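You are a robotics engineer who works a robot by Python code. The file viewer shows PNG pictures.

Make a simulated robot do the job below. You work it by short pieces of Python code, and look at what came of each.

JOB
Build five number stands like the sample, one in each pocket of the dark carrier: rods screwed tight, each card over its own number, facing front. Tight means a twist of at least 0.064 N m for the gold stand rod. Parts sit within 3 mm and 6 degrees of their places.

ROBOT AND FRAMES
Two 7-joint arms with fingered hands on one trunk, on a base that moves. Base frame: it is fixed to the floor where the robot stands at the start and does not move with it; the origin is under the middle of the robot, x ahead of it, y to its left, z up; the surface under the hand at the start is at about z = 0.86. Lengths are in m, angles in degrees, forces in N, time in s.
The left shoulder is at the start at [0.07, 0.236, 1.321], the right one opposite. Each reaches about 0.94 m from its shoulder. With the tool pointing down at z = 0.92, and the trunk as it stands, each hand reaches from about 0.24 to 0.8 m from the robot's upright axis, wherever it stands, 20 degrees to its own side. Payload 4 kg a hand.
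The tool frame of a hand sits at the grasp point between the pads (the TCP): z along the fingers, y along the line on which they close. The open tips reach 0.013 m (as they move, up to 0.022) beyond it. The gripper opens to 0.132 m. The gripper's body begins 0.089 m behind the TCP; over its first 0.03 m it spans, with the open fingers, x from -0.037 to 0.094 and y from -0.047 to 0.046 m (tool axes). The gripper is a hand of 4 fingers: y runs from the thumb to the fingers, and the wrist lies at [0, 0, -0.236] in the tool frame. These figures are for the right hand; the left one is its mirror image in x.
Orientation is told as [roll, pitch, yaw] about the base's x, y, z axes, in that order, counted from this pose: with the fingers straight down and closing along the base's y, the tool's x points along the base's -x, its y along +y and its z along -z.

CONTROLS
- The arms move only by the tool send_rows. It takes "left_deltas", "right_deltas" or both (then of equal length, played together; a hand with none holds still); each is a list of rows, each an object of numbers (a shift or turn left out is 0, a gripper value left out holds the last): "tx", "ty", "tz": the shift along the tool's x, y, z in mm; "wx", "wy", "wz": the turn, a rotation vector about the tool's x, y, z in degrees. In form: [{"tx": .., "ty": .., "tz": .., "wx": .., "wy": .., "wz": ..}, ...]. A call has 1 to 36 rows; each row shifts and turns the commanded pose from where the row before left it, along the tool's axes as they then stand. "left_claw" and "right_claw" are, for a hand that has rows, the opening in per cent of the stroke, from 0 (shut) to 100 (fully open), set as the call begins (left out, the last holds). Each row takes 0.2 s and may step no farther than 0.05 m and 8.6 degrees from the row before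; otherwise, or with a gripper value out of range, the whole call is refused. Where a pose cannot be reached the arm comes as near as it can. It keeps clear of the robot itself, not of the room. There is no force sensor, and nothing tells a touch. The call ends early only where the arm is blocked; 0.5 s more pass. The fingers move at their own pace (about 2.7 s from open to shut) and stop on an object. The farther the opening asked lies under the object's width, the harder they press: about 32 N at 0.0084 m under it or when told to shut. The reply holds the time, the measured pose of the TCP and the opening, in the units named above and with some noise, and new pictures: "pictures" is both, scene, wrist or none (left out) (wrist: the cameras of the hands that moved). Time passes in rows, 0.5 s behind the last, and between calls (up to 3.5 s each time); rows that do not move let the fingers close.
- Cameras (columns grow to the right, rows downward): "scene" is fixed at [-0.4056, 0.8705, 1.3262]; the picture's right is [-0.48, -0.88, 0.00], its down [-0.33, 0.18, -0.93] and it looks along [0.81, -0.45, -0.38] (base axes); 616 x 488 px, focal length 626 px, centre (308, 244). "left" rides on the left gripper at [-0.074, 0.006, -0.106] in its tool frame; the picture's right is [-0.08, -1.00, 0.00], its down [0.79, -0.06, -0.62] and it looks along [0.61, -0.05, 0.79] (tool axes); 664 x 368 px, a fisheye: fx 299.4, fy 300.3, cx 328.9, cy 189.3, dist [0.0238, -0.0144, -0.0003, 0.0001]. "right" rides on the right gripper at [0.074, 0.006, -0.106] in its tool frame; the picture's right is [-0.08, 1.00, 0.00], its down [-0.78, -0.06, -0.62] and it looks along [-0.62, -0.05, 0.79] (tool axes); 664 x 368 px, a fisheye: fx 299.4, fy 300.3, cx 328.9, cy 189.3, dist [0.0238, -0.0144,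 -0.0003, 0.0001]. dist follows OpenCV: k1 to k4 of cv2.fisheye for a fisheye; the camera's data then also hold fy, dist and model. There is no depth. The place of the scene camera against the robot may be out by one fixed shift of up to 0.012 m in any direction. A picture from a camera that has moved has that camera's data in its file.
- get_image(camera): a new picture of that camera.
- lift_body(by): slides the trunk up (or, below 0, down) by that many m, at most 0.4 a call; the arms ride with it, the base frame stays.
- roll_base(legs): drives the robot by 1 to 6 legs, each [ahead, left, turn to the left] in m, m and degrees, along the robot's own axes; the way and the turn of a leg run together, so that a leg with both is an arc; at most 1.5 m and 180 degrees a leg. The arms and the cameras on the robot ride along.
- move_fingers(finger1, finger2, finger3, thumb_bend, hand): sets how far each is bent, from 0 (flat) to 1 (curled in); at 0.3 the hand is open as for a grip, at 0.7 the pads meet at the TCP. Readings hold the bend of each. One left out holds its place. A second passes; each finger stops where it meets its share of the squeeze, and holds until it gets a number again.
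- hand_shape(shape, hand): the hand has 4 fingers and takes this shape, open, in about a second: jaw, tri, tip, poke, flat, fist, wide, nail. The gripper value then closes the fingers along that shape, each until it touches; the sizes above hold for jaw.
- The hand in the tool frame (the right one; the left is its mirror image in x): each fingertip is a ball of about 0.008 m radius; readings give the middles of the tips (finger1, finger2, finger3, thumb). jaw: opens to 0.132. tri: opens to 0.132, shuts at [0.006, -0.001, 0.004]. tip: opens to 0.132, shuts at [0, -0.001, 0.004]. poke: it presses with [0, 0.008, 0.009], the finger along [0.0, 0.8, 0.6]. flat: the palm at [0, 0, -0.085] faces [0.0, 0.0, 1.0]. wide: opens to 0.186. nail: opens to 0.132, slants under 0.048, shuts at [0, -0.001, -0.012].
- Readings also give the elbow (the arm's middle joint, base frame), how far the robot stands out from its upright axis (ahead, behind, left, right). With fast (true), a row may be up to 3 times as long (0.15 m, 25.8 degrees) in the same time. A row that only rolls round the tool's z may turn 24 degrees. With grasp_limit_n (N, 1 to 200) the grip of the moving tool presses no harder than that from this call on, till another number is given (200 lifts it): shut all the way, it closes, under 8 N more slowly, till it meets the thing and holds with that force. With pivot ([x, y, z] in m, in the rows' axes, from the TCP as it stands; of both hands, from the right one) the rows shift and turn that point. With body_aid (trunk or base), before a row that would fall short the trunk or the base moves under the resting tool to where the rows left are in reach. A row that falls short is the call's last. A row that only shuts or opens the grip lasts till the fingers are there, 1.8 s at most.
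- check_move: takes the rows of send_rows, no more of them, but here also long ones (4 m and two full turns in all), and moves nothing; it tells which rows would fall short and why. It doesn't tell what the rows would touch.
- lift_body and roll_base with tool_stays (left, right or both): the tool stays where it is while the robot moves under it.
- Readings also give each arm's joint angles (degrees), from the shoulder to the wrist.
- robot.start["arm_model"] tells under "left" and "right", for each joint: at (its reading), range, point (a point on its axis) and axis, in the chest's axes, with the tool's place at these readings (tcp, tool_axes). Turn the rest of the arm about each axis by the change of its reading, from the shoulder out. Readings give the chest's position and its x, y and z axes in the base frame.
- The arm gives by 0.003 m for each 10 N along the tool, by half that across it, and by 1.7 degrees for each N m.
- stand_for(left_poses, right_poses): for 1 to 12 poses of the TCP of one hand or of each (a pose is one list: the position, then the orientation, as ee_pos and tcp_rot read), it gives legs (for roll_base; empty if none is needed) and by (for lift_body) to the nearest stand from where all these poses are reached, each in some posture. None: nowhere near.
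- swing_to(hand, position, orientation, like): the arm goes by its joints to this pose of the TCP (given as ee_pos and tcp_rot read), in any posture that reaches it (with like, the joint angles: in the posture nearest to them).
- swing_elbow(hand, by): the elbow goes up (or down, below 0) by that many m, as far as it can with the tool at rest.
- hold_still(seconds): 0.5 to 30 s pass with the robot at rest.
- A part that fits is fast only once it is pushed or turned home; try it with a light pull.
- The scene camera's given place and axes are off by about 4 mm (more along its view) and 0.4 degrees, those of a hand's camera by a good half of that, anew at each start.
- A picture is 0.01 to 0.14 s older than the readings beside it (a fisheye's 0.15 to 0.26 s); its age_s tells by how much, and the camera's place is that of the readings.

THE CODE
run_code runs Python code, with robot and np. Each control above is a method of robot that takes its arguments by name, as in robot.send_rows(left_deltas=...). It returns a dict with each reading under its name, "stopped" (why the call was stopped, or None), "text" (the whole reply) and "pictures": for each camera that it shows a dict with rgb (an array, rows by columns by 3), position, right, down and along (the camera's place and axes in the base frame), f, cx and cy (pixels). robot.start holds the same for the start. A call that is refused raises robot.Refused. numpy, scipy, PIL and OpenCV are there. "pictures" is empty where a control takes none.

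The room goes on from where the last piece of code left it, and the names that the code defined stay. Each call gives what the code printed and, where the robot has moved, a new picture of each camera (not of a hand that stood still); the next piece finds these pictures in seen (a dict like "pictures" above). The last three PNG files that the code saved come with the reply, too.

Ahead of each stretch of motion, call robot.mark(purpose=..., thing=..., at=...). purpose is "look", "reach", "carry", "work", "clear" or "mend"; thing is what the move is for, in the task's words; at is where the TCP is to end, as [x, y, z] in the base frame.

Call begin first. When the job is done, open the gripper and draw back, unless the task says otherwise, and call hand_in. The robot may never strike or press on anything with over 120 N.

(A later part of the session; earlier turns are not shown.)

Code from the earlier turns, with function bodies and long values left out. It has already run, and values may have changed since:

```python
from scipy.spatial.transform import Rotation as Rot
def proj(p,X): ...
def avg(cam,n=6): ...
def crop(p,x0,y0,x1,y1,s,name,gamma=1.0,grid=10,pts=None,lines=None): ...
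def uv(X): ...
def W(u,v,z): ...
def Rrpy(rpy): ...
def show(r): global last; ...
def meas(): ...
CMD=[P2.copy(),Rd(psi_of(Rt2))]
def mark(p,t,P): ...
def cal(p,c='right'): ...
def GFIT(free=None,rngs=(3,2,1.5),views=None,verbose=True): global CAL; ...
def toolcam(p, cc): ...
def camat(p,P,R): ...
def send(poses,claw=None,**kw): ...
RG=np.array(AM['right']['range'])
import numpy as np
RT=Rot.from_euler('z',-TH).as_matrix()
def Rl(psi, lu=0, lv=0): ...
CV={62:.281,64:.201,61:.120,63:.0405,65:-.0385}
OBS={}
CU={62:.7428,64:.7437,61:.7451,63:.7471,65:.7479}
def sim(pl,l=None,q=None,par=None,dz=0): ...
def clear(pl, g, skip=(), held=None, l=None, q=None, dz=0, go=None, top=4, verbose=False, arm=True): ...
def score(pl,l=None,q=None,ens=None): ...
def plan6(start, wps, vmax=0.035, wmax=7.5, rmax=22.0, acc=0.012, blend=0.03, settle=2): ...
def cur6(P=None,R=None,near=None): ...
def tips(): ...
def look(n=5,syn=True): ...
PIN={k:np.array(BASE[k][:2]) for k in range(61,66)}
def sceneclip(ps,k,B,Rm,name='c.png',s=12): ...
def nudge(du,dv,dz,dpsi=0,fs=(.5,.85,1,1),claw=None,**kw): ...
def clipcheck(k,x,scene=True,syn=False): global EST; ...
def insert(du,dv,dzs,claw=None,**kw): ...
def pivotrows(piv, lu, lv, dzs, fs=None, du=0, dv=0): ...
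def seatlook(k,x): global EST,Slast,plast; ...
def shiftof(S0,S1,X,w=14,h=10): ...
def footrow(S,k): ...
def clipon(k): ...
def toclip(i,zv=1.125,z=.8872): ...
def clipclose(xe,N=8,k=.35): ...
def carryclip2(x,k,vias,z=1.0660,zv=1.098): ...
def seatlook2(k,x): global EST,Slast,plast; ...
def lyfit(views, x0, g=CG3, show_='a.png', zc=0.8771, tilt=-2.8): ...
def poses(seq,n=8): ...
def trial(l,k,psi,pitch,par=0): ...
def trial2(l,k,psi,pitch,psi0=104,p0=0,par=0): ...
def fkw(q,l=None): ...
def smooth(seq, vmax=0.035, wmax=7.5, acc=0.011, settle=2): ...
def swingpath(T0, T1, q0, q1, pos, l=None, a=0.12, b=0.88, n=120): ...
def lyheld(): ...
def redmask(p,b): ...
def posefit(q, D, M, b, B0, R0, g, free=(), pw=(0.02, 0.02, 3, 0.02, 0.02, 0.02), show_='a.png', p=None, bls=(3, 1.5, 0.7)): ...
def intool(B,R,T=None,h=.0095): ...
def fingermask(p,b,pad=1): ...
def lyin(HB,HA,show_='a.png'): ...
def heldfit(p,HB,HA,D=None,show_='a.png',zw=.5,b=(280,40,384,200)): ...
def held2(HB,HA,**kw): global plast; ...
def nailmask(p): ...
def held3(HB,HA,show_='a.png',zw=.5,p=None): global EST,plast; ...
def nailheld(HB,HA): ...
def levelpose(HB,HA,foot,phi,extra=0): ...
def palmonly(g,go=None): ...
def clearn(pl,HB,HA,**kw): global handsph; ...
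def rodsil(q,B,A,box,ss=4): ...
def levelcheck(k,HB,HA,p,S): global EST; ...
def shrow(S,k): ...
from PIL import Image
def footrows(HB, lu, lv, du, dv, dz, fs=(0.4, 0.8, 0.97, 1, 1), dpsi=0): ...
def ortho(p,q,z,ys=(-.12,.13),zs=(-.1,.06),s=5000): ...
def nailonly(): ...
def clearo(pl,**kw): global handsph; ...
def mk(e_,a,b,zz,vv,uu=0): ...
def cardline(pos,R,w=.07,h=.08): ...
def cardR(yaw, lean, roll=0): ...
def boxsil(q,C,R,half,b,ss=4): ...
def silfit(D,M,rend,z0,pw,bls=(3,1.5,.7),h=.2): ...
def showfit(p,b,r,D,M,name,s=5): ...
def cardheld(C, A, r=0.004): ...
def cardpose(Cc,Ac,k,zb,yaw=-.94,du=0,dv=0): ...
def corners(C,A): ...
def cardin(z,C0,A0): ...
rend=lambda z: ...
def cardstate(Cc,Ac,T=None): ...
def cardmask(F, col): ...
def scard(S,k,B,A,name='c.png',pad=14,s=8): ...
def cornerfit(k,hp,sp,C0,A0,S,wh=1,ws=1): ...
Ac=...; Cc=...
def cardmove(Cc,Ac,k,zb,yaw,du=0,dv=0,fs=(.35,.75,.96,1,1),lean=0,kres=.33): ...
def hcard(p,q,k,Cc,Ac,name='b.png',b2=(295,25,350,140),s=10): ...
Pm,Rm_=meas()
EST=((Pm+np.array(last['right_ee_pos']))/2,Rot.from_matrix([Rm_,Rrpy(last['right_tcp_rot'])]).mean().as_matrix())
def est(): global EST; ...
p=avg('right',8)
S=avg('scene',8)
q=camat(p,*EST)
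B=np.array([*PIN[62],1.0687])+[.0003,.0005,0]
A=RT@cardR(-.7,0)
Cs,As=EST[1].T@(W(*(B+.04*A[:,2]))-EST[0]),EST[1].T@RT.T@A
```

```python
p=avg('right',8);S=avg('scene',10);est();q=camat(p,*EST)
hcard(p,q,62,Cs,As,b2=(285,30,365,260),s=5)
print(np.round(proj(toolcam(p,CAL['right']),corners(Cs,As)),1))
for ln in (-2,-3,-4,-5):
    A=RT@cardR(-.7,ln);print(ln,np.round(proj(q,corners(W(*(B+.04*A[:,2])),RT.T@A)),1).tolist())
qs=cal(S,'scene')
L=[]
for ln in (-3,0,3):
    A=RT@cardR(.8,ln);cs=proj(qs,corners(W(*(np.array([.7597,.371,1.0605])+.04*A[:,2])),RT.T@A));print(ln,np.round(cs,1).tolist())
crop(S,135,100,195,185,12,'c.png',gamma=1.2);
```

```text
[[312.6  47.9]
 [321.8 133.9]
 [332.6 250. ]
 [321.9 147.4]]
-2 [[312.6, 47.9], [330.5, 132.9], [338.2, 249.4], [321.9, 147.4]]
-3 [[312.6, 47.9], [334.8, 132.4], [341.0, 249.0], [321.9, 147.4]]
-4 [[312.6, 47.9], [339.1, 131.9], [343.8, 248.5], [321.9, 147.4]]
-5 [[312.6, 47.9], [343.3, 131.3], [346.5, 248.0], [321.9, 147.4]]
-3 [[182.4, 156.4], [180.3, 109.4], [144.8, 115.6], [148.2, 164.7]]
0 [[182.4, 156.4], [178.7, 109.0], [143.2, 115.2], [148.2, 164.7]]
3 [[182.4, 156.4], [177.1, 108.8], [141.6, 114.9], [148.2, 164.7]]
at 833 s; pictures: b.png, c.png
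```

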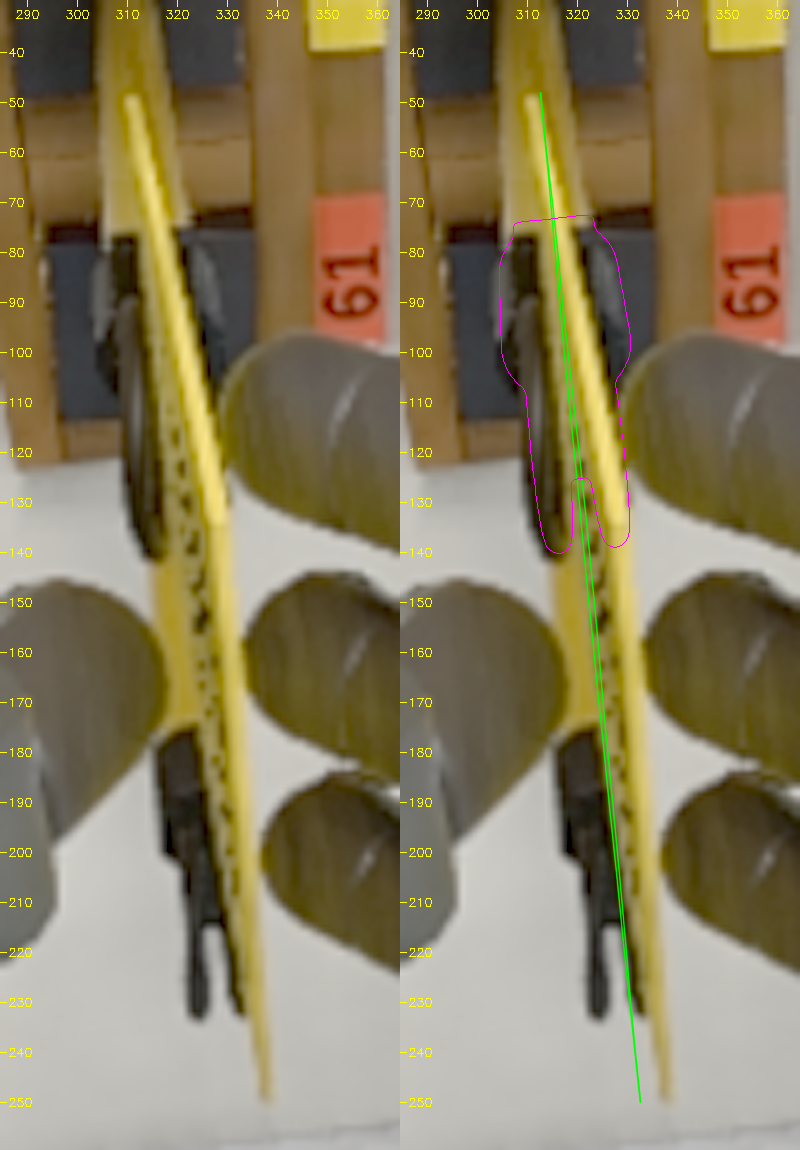

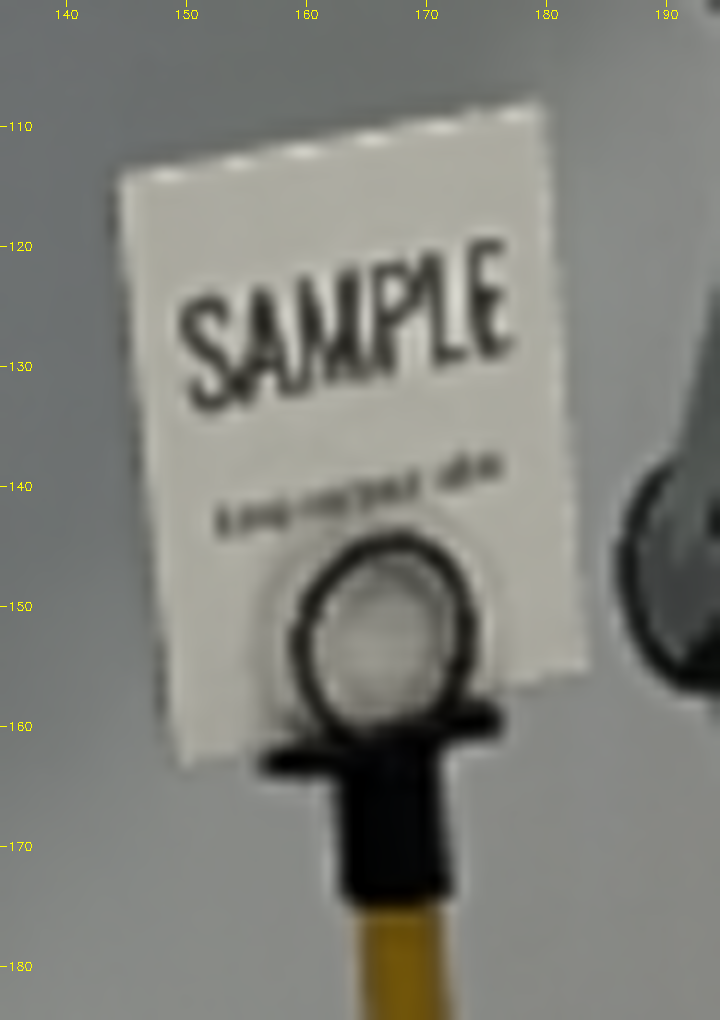

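```python
def cardon(k): OBS[f'C{k}']=('b',np.array([*PIN[k],1.109]),np.array([.004,.0355,.0405]),np.eye(3))
cardon(62);Cn,An=Cc.copy(),Ac.copy()
def tocard(k,lu,lv,s=None,zv=1.172,du=-.0016):
    s=cur6() if s is None else s;R=Rl(90.8,lu,lv);pin_=np.array([0,-.003,.005]);P=W(CU[k]+du,CV[k],.9275)-R@pin_;e=np.r_[RT@P,90.8,lu,lv]
    d=e[:2]-s[:2];wps=[(s[0],s[1]-.004,zv,*s[3:]),(*(s[:2]+.2*d),zv-.012,*(.7*s[3:]+.3*e[3:])),(e[0]-.035,e[1]+.02,1.0,*e[3:]),(e[0],e[1],.975,*e[3:]),tuple(e)]
    return plan6(s,wps,vmax=.04,acc=.009,blend=.03),e
def fromcard(k,s,T,via=None):
    e=cur6(*T);d=e[:2]-[s[0]-.04,s[1]];mid=lambda f:s[3:]+f*(e[3:]-s[3:]);a=np.array([s[0]-.04,s[1]])
    wps=[(s[0],s[1],.975,*s[3:]),(*a,1.0,*s[3:]),(*(a+.62*d),1.13,*mid(.7)),(e[0]+.04,e[1]-.012,e[2]+.008,*e[3:]),tuple(e)] if via is None else [(s[0],s[1],.975,*s[3:])]+[(*v,*mid((i+1)/len(via))) for i,v in enumerate(via)]+[tuple(e)]
    return plan6(s,wps,vmax=.038,acc=.008,blend=.04)
def nominal(lu,lv):
    # the card as it will hang in a hand that took it with this lean
    R=Rl(90.8,lu,lv);A=R.T@cardR(.8,0);n=An[:,0];w=np.cross(A[:,0],n);A=Rot.from_rotvec(w).as_matrix()@A;return np.array([0,-.003,.005])-.0182*A[:,2],A
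for lu,lv in ((0,0),(0,5),(-4,0),(-4,5),(-4,9),(0,9)):
    a,e=tocard(61,lu,lv);Cc,Ac=nominal(lu,lv);T=cardpose(Cc,Ac,61,1.106);b=fromcard(61,e,T);pl=a+b+[(T[0]-[0,0,z],T[1]) for z in(.02,.04)]
    Q,err,PT=sim(pl);print(lu,lv,len(a),len(b),[np.round(x,3) for x in score(pl)[:3]],np.round(np.minimum(Q-RG[:,0],RG[:,1]-Q).min(0)),Q[:,1].max().round(),np.round(cur6(*T),3))
```

```text
0 0 24 27 [array([0.039, 0.039, 0.039]), array([3.12 , 4.647, 5.174]), array([0., 0., 0.])] [ 42.  46.  11.  24.   3.  85. 110.] 85.0 [ 0.382  0.659  1.169 89.316 -4.348  0.062]
0 5 24 27 [array([0.039, 0.037, 0.039]), array([4.943, 4.691, 5.928]), array([0., 0., 0.])] [ 43.  51.  14.  24.   5.  80. 108.] 88.0 [ 0.382  0.658  1.169 89.506 -4.272  5.051]
-4 0 24 27 [array([0.039, 0.039, 0.039]), array([2.443, 5.299, 4.581]), array([0., 0., 0.])] [ 43.  46.  10.  24.   2.  73. 105.] 82.0 [ 0.382  0.659  1.169 89.318 -4.352  0.108]
-4 5 24 27 [array([0.039, 0.037, 0.039]), array([4.022, 5.31 , 5.782]), array([0., 0., 0.])] [ 44.  51.  13.  24.   4.  68. 103.] 85.0 [ 0.382  0.658  1.169 89.508 -4.275  5.093]
-4 9 24 27 [array([0.037, 0.035, 0.039]), array([6.073, 6.129, 6.468]), array([0., 0., 0.])] [ 45.  56.  14.  24.   6.  63. 103.] 87.0 [ 0.382  0.658  1.169 89.661 -4.222  9.081]
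0 9 24 27 [array([0.037, 0.036, 0.037]), array([7.098, 5.631, 6.653]), array([0., 0., 0.])] [ 44.  56.  14.  23.   7.  76. 107.] 90.0 [ 0.382  0.658  1.169 89.659 -4.218  9.043]
at 833 s; pictures: none, as the robot has not moved
```

```python
lu,lv=-4,9;a,e=tocard(61,lu,lv);Cc,Ac=nominal(lu,lv);T=cardpose(Cc,Ac,61,1.106);Qa=sim(a)[0]
print(np.round(np.minimum(Qa-RG[:,0],RG[:,1]-Qa).min(0)),np.round(Qa[-1]),Qa[:,1].max(),np.round(Qa[:,4]))
for via in ([(.70,.16,.99),(.56,.45,1.05),(.44,.63,1.175)],[(.70,.16,.99),(.60,.45,1.06),(.45,.64,1.178)],[(.70,.16,.99),(.56,.52,1.08),(.44,.65,1.178)],[(.70,.16,.99),(.58,.40,1.0),(.45,.64,1.178)]):
    b=fromcard(61,e,T,via);pl=a+b+[(T[0]-[0,0,z],T[1]) for z in(.02,.04)]
    Q,err,PT=sim(pl);Q=Q[len(a):];print(via,len(b),[np.round(x,3) for x in score(pl)[:3]],np.round(np.minimum(Q-RG[:,0],RG[:,1]-Q).min(0)),Q[:,1].max().round(),np.round(Q[-1]))
    clear(b,.002,skip=('card61','block61','trayfloor','table','card63','card64','block63','block64'),held=cardheld(Cc,Ac),arm=False)
```

```text
[ 45.  60.  14.  24.   7.  63. 108.] [  73.   63. -130.   27.  -48.   52.  -60.] 86.88779490107886 [-68. -69. -70. -71. -72. -73. -74. -75. -76. -76. -77. -77. -76. -75. -73. -70. -66. -61. -55. -51. -48. -48. -47. -48.]
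[(0.7, 0.16, 0.99), (0.56, 0.45, 1.05), (0.44, 0.63, 1.175)] 27 [array([0.035, 0.034, 0.035]), array([7.058, 6.836, 6.468]), array([0., 0., 0.])] [ 60.  56.  17.  25.   9.  64. 105.] 81.0 [ 107.   33. -109.  101.  -68.   12.   27.]
  gaps: K61r 8 (HELD at [0.382 0.658 1.169]); C62 15 (HELD at [0.396 0.651 1.171]); K62r 34 (HELD at [0.401 0.648 1.171]); K61s 37 (HELD at [0.382 0.658 1.169]); shelf 97 (wrist at [0.454 0.608 1.16 ])
[(0.7, 0.16, 0.99), (0.6, 0.45, 1.06), (0.45, 0.64, 1.178)] 27 [array([0.035, 0.035, 0.035]), array([7.058, 6.836, 6.468]), array([0., 0., 0.])] [ 59.  56.  17.  25.   9.  64. 105.] 80.0 [ 107.   33. -109.  101.  -67.   12.   27.]
  gaps: K61r 8 (HELD at [0.382 0.658 1.169]); C62 17 (HELD at [0.391 0.655 1.171]); K62r 37 (HELD at [0.397 0.654 1.171]); K61s 37 (HELD at [0.382 0.658 1.169]); shelf 84 (wrist at [0.477 0.605 1.156])
[(0.7, 0.16, 0.99), (0.56, 0.52, 1.08), (0.44, 0.65, 1.178)] 27 [array([0.036, 0.035, 0.034]), array([7.058, 6.836, 6.468]), array([0., 0., 0.])] [ 60.  56.  17.  25.   9.  64. 105.] 80.0 [ 107.   33. -109.  101.  -68.   12.   27.]
  gaps: K61r 8 (HELD at [0.382 0.658 1.169]); C62 18 (HELD at [0.386 0.657 1.17 ]); K61s 37 (HELD at [0.382 0.658 1.169]); K62r 38 (HELD at [0.392 0.656 1.171]); shelf 91 (wrist at [0.467 0.62  1.156])
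[(0.7, 0.16, 0.99), (0.58, 0.4, 1.0), (0.45, 0.64, 1.178)] 27 [array([0.036, 0.035, 0.035]), array([7.058, 6.836, 6.468]), array([0., 0., 0.])] [ 60.  56.  17.  25.   8.  64. 105.] 81.0 [ 107.   33. -109.  101.  -68.   12.   27.]
  gaps: K61r 8 (HELD at [0.382 0.658 1.169]); C62 17 (HELD at [0.392 0.655 1.171]); K62r 37 (HELD at [0.397 0.654 1.171]); K61s 37 (HELD at [0.382 0.658 1.169]); shelf 90 (wrist at [0.461 0.619 1.162])
at 833 s; pictures: none, as the robot has not moved
```

```python
def tocard(k,lu,lv,s=None,zv=1.172,du=-.0016):
    s=cur6() if s is None else s;R=Rl(90.8,lu,lv);pin_=np.array([0,-.003,.005]);P=W(CU[k]+du,CV[k],.9275)-R@pin_;e=np.r_[RT@P,90.8,lu,lv]
    d=e[:2]-s[:2];mid=lambda f:s[3:]+f*(e[3:]-s[3:])
    wps=[(s[0],s[1]-.003,zv+.004,*s[3:]),(s[0]+.075,s[1]-.035,zv-.012,*mid(.15)),(*(s[:2]+[.55*d[0],.45*d[1]]),1.03,*mid(.6)),(e[0]-.035,e[1]+.025,.99,*e[3:]),(e[0],e[1],.975,*e[3:]),tuple(e)]
    return plan6(s,wps,vmax=.04,acc=.009,blend=.03),e
lu,lv=-1,9;a,e=tocard(61,lu,lv);Q=clear([tuple(CMD)]+a,.028,skip=('card61',),top=6);print(score(a),Q[:,1].max(),len(a));print([np.round(uv(x[0]),3).tolist() for x in a[:7]])
clear(a[2:-5],.028,arm=False)
Cc,Ac=nominal(lu,lv);T=cardpose(Cc,Ac,61,1.106);b=fromcard(61,e,T,[(.70,.16,.99),(.58,.45,1.055),(.44,.64,1.178)]);print(score(a+b))
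```

```text
model0: err 0 margin 13 (j5) elbow z 1.360..1.515 end [0.467 0.112 1.36 ] [  77   69 -126   37  -48   41  -60] dq 11
  model1: err 0 margin 15 (j5) elbow z 1.352..1.523 end [0.467 0.116 1.352] [  73   68 -119   34  -52   40  -65] dq 12
  gaps: C62 6 (f1 at [0.409 0.551 1.17 ]); K62r 24 (thumb at [0.381 0.566 1.132]); card64 25 (f3 at [0.741 0.119 0.95 ]); card63 26 (f1 at [0.741 0.119 0.95 ]); block61 33 (f1 at [0.741 0.119 0.932]); shelf 39 (arm at [0.381 0.566 1.132])
(array([0.0391, 0.0394, 0.0393]), array([13.0227, 15.1094, 12.8499]), array([0.0001, 0.    , 0.    ]), array([1.36  , 1.3519, 1.3565])) 84.28457647193571 25
[[0.381, 0.566, 1.136], [0.381, 0.565, 1.149], [0.384, 0.563, 1.167], [0.402, 0.554, 1.171], [0.436, 0.539, 1.164], [0.464, 0.519, 1.15], [0.484, 0.493, 1.13]]
  gaps: C62 6 (f1 at [0.409 0.551 1.17 ]); card61 11 (thumb at [0.738 0.121 0.969]); card64 30 (f3 at [0.738 0.121 0.969]); card63 30 (f1 at [0.738 0.121 0.969]); shelf 99 (wrist at [0.464 0.519 1.15 ])
(array([0.0347, 0.0344, 0.0348]), array([ 9.6364, 12.1069, 12.8499]), array([0.0001, 0.    , 0.    ]), array([1.5119, 1.5183, 1.5117]))
at 833 s; pictures: none, as the robot has not moved
```

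```python
a,e=tocard(61,lu,lv,zv=1.182);Q=clear([tuple(CMD)]+a,.028,skip=('card61',),top=4);print(score(a));clear(a[2:-5],.028,arm=False,top=2)
mark('reach','card 61',a[-1][0])
r=send(a,22);tips()
p,q=look(8);S=avg('scene',10)
Image.fromarray(p['rgb'][0:300,230:430]).resize((800,1200),Image.LANCZOS).save('a.png')
A=RT@cardR(-.7,0);B=np.array([*PIN[62],1.0687])+[.0003,.0005,0];print(scard(S,62,B,A))
```

```text
model0: err 0 margin 12 (j5) elbow z 1.360..1.520 end [0.467 0.112 1.36 ] [  77   69 -126   37  -47   41  -59] dq 11
  model1: err 0 margin 15 (j5) elbow z 1.352..1.530 end [0.467 0.116 1.352] [  73   68 -119   34  -52   40  -64] dq 12
  gaps: C62 8 (thumb at [0.381 0.566 1.132]); K62r 24 (thumb at [0.381 0.566 1.132]); card64 25 (f3 at [0.741 0.119 0.95 ]); card63 26 (f1 at [0.741 0.119 0.95 ]); shelf 39 (arm at [0.381 0.566 1.132])
(array([0.0391, 0.0394, 0.0394]), array([12.3353, 14.5785, 12.4744]), array([0.0001, 0.    , 0.    ]), array([1.3603, 1.3519, 1.357 ]))
  gaps: card61 12 (thumb at [0.738 0.121 0.969]); C62 14 (thumb at [0.382 0.563 1.17 ]); shelf 92 (wrist at [0.46  0.523 1.163])
t 839.4 stop None uvz [0.7407 0.1205 0.9328] rpy [ 1.  -9.  90.9] gap 0.0273 q [77.9, 69.3, -126.1, 37.9, -48.5, 40.7, -60.1] chest 1.4081
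  meas [0.7418 0.1196 0.9332] psi 91.04 meas-cmd mm [1.2 0.4 0.7] deg(tool) [-0.1   0.01 -0.16]
  rows 25 dt 6.0
  tips [[22.6, 21.8, 4.9], [0.3, 21.7, 5.6], [-23.4, 22.2, 6.3], [-0.6, -24.0, 4.2]] [0.61, 0.61, 0.61, 0.61] jaw 0.0273
[[251.7033 240.7216]
 [249.0657 170.4419]
 [196.3585 184.9563]
 [201.6994 259.7867]]
at 839 s; pictures: scene, right, a.png, c.png
```

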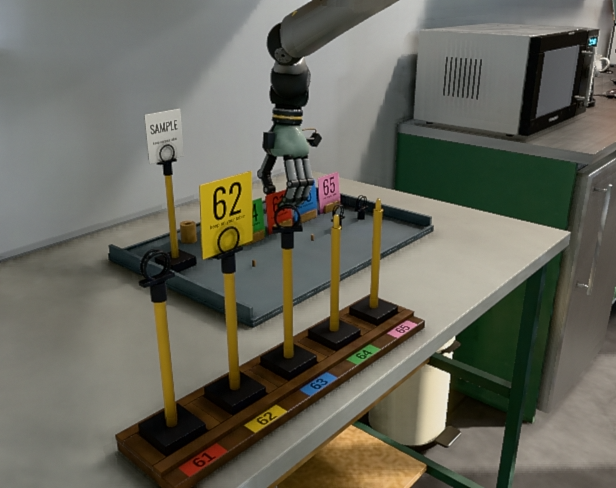

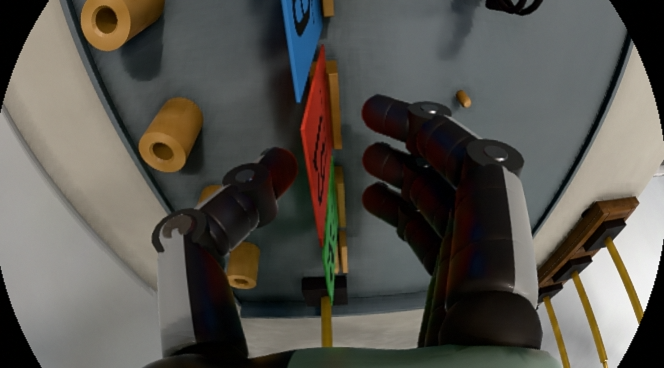

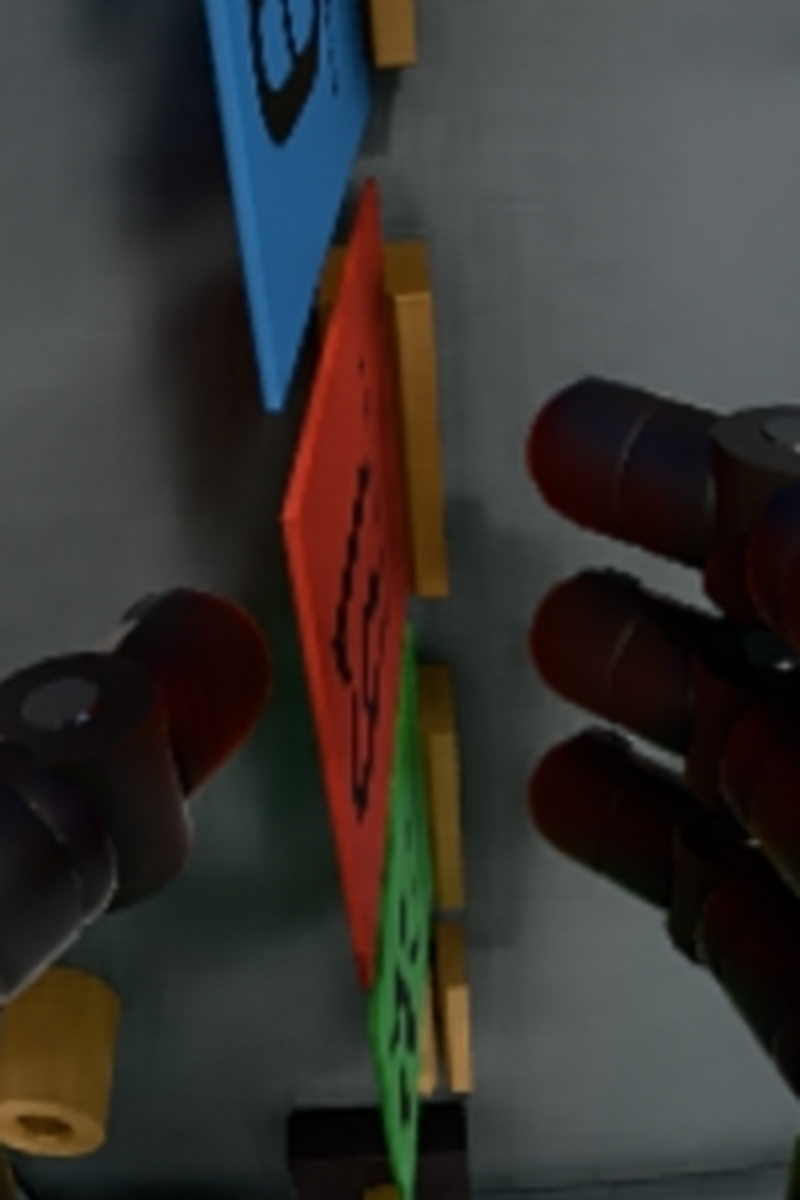

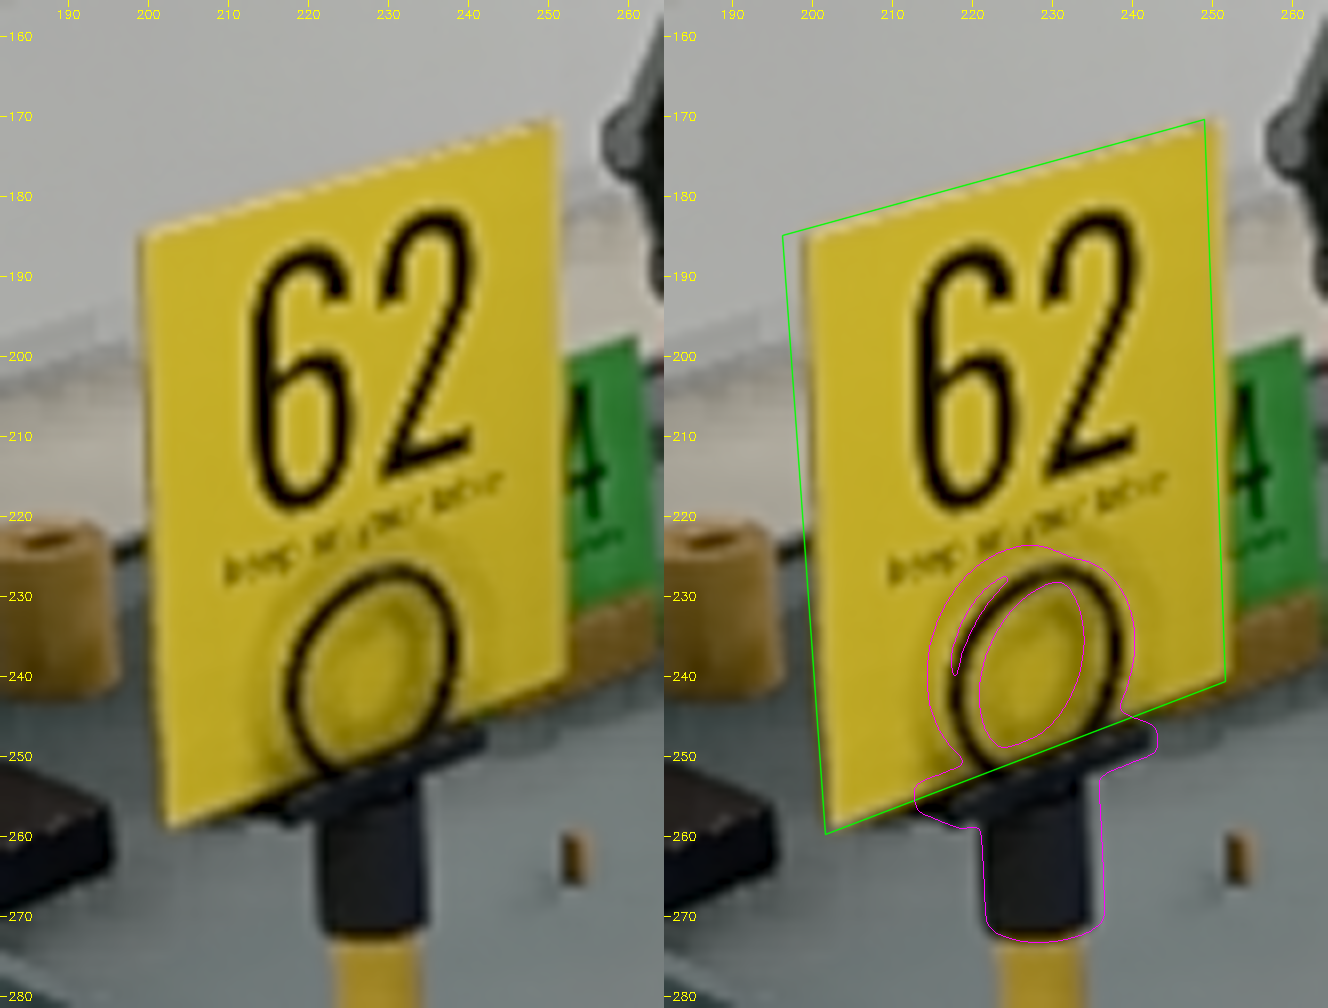

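```python
r=nudge(.0013,0,0,fs=(.8,1,1,1),claw=0,grasp_limit_n=10);tips()
p,q=look(8)
Image.fromarray(p['rgb'][20:300,230:430]).resize((800,1120),Image.LANCZOS).save('a.png')
```

```text
t 840.7 stop None uvz [0.7411 0.1201 0.9328] rpy [ 1.  -9.  90.9] gap 0.0001 q [77.8, 69.1, -126.2, 37.6, -48.4, 41.0, -60.1] chest 1.4081
  meas [0.7423 0.1209 0.9336] psi 91.01 meas-cmd mm [0.2 1.5 1. ] deg(tool) [-0.08 -0.08 -0.08]
  rows 4 dt 1.3
  tips [[22.8, 7.6, 5.2], [0.9, 6.3, 5.6], [-22.6, 6.7, 6.5], [0.9, -9.5, 3.9]] [0.7, 0.7, 0.7, 0.7] jaw 0.0001
at 841 s; pictures: scene, right, a.png
```

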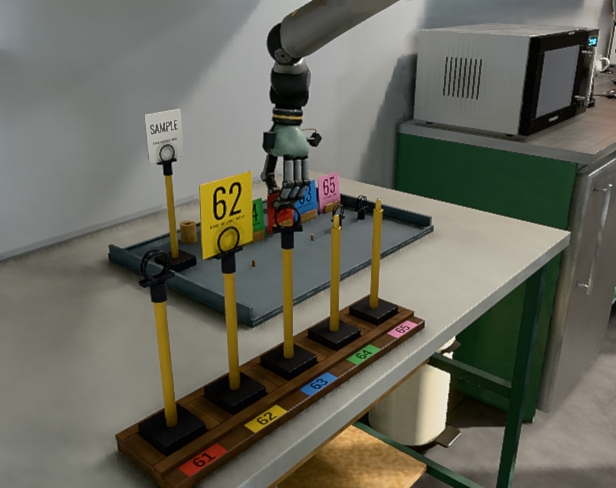

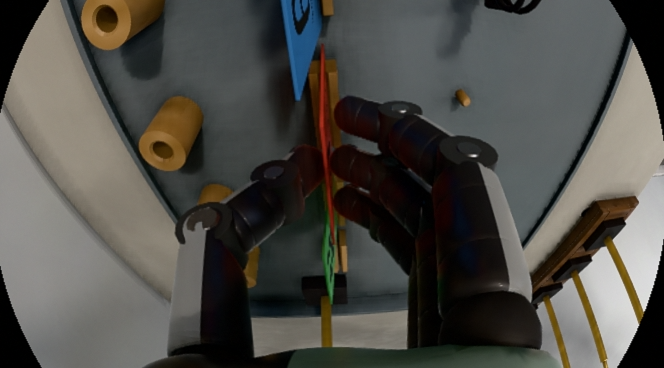

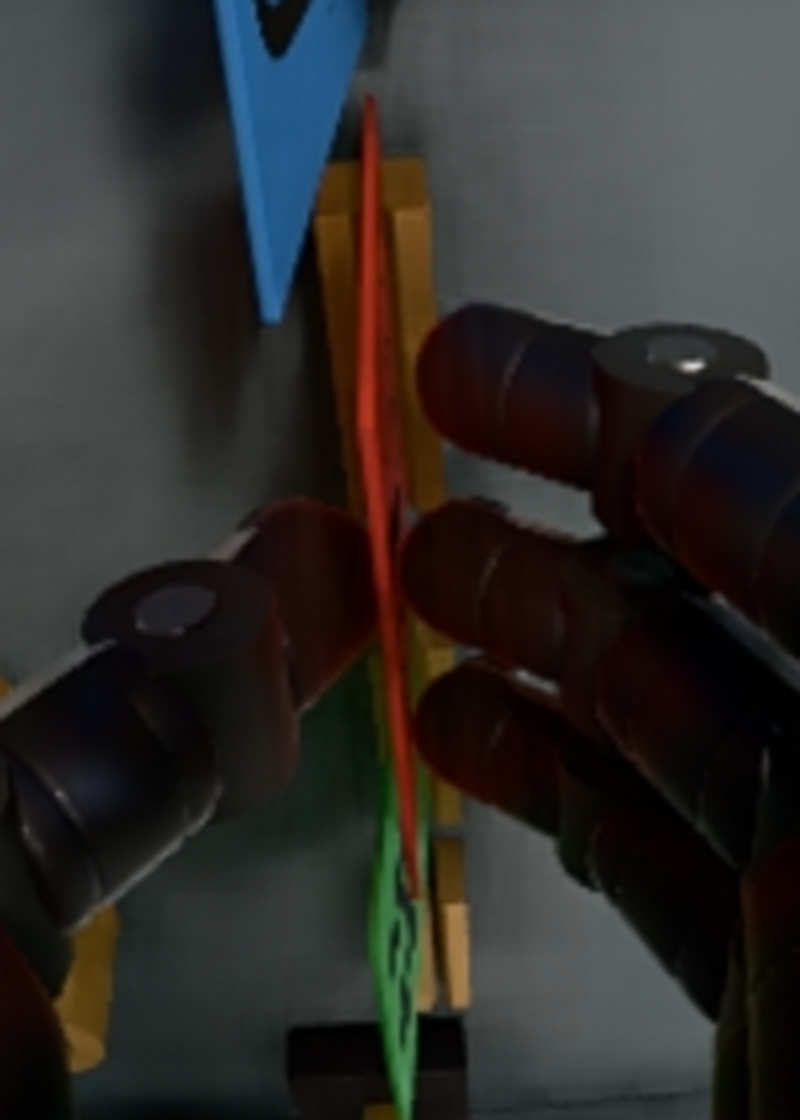

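```python
Cc,Ac=nominal(lu,lv);Cc=Cc+[.0025,0,-.0005];print(np.round(proj(toolcam(p,CAL['right']),corners(Cc,Ac)),1))
T=cardpose(Cc,Ac,61,1.106,yaw=-1.2);s=cur6();b=[tuple(CMD)]+fromcard(61,s,T,[(.70,.16,.995),(.58,.45,1.055),(.44,.645,1.178)])
Q=clear(b,.002,skip=('card61','block61','trayfloor','table'),held=cardheld(Cc,Ac),top=6);print(score(b),len(b));print([np.round(uv(x[0]),3).tolist() for x in b[:7]])
mark('carry','card 61',T[0]-[0,0,.037])
r=send(b);tips();OBS.pop('card61')
p,q=look(8);S=avg('scene',8)
B,A=cardstate(Cc,Ac);hcard(p,q,61,Cc,Ac,b2=(290,30,355,260),s=5);scard(S,61,B,A);
```

```text
[[311.2  39.7]
 [320.6 121.5]
 [332.  244.2]
 [320.9 141.4]]
  model0: err 0 margin 10 (j5) elbow z 1.357..1.510 end [0.459 0.328 1.51 ] [ 111   32 -108  100  -70   16   27] dq 11
  model1: err 0 margin 13 (j5) elbow z 1.358..1.520 end [0.456 0.328 1.518] [ 113   32 -110  101  -68   17   28] dq 11
  gaps: card64 3 (HELD at [0.732 0.129 0.976]); card63 6 (HELD at [0.742 0.12  0.933]); K61r 8 (HELD at [0.382 0.66  1.169]); block63 16 (HELD at [0.742 0.12  0.937]); C62 17 (HELD at [0.391 0.658 1.171]); block64 21 (HELD at [0.742 0.12  0.933]); shelf 33 (arm at [0.497 0.565 1.128])
(array([0.0338, 0.0335, 0.0335]), array([ 9.6439, 13.2923, 13.9684]), array([0.0001, 0.    , 0.    ]), array([1.5099, 1.5181, 1.513 ])) 28
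[[0.742, 0.12, 0.933], [0.742, 0.12, 0.937], [0.742, 0.12, 0.948], [0.74, 0.121, 0.966], [0.729, 0.133, 0.981], [0.706, 0.156, 0.992], [0.689, 0.187, 1.001]]
t 847.1 stop None uvz [0.3817 0.6582 1.1672] rpy [ 4.6 -9.1 89.2] gap 0.0001 q [110.4, 33.0, -107.3, 101.3, -70.3, 15.6, 27.2] chest 1.4117
  meas [0.3801 0.6596 1.1671] psi 89.79 meas-cmd mm [-1.8 -0.6 -2.1] deg(tool) [-0.29  0.04 -0.01]
  rows 28 dt 6.4
  tips [[23.0, 6.3, 5.8], [-0.1, 5.5, 5.2], [-22.8, 5.3, 4.8], [0.2, -8.1, 3.7]] [0.7, 0.71, 0.71, 0.7] jaw 0.0001
  bottom middle [0.3833 0.6572 1.1039] lean 0.28 roll -0.02 yaw -1.08
at 847 s; pictures: scene, right, b.png, c.png
```

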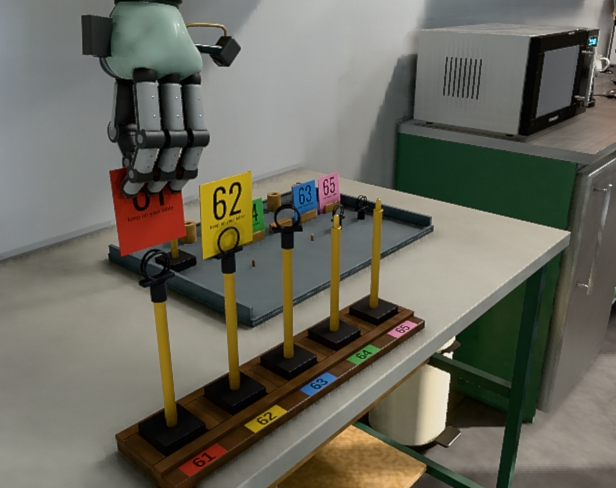

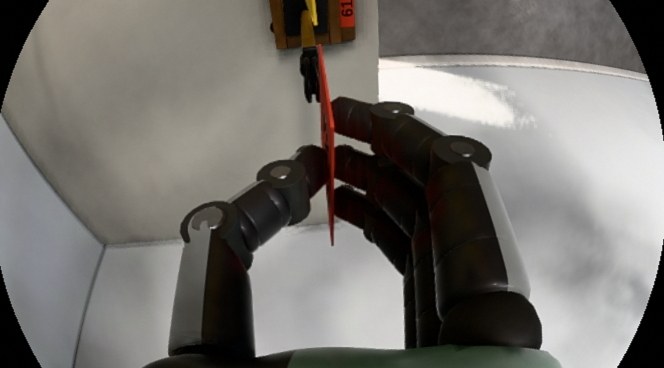

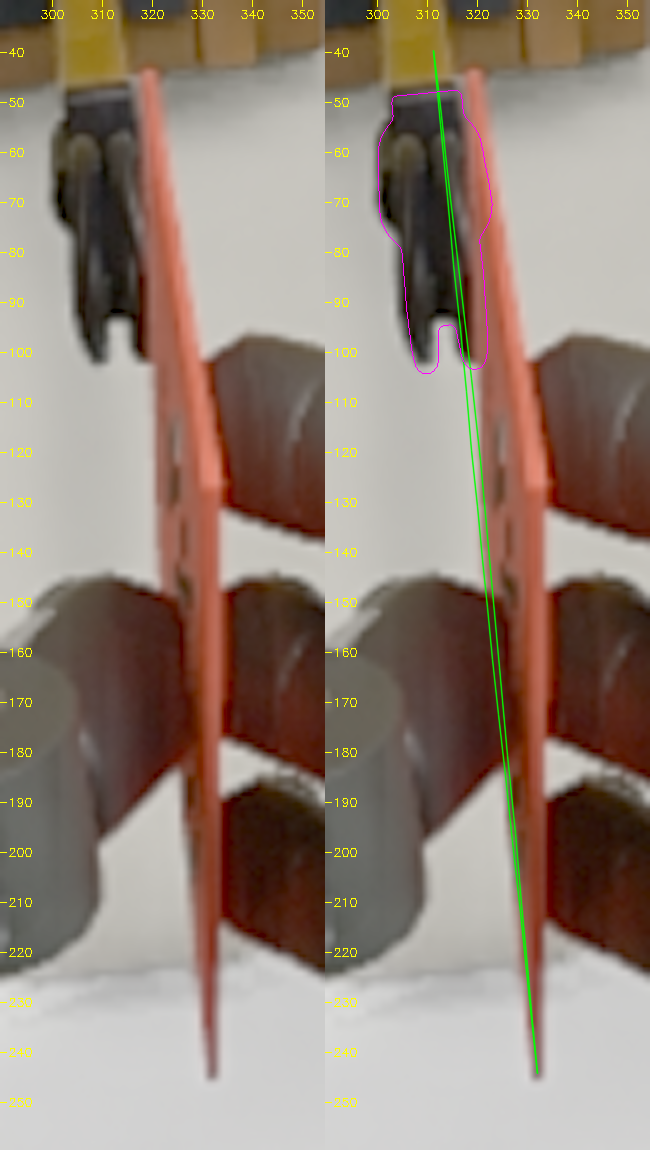

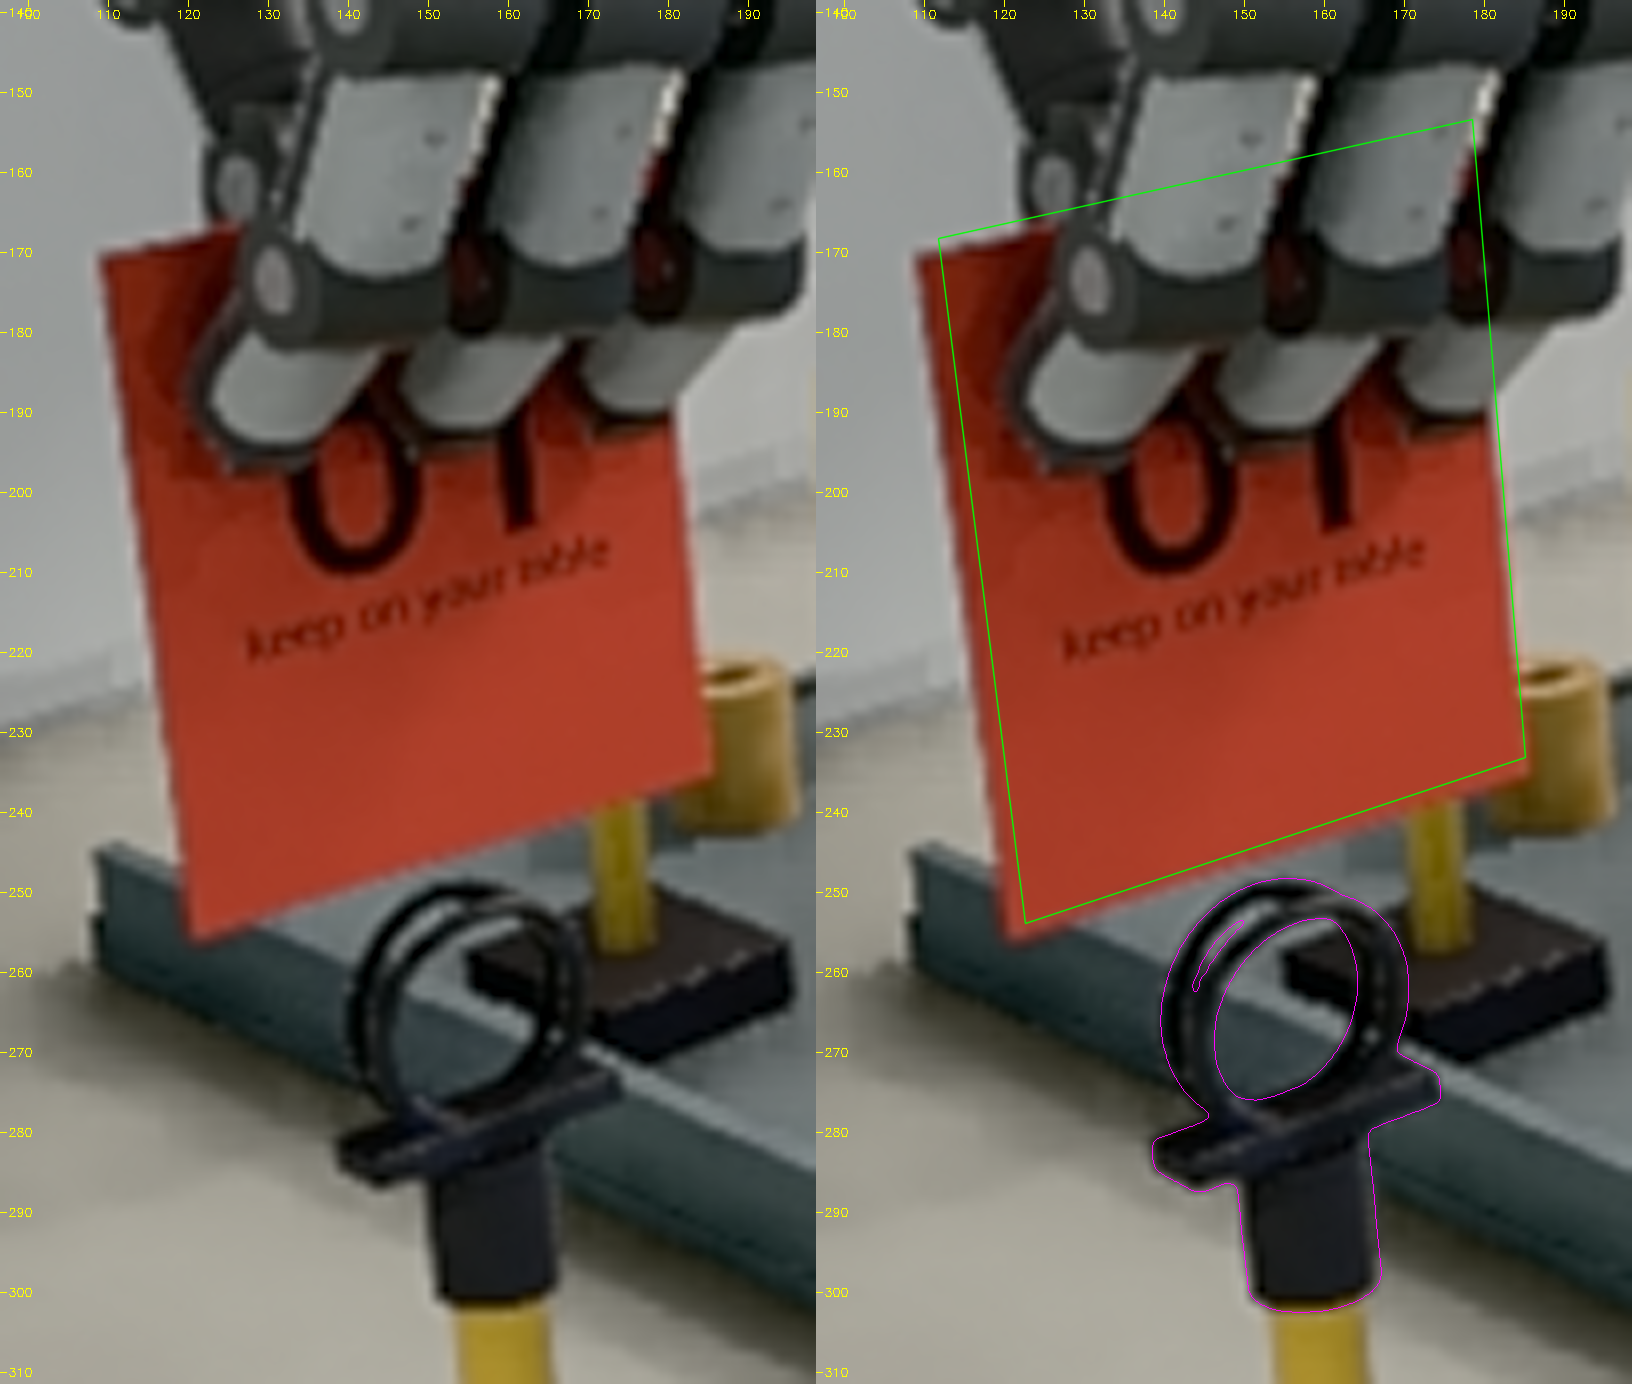

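```python
Cc,Ac=cornerfit(61,{0:(319.3,43.5),1:(332,126.5),2:(332,245.3)},{2:(108.8,170.4),3:(120.3,256.6),0:(185.8,235)},Cc,Ac,S)
B,A=cardstate(Cc,Ac);hcard(p,q,61,Cc,Ac,b2=(290,30,345,135),s=10);scard(S,61,B,A);print(PIN[61])
crop(S,235,165,345,255,10,'a.png',gamma=.8);
```

```text
z [-2.81  1.76  1.82 -0.23  0.46 -2.91  0.28] res [-0.  -0.3  0.   0.2  0.  -0.1  0.  -0.2  0.2 -0.5 -0.3  0.7]
  bottom middle [0.3809 0.66   1.1027] lean 0.76 roll 0.19 yaw -3.98
[0.3846 0.6585]
at 847 s; pictures: b.png, c.png, a.png
```

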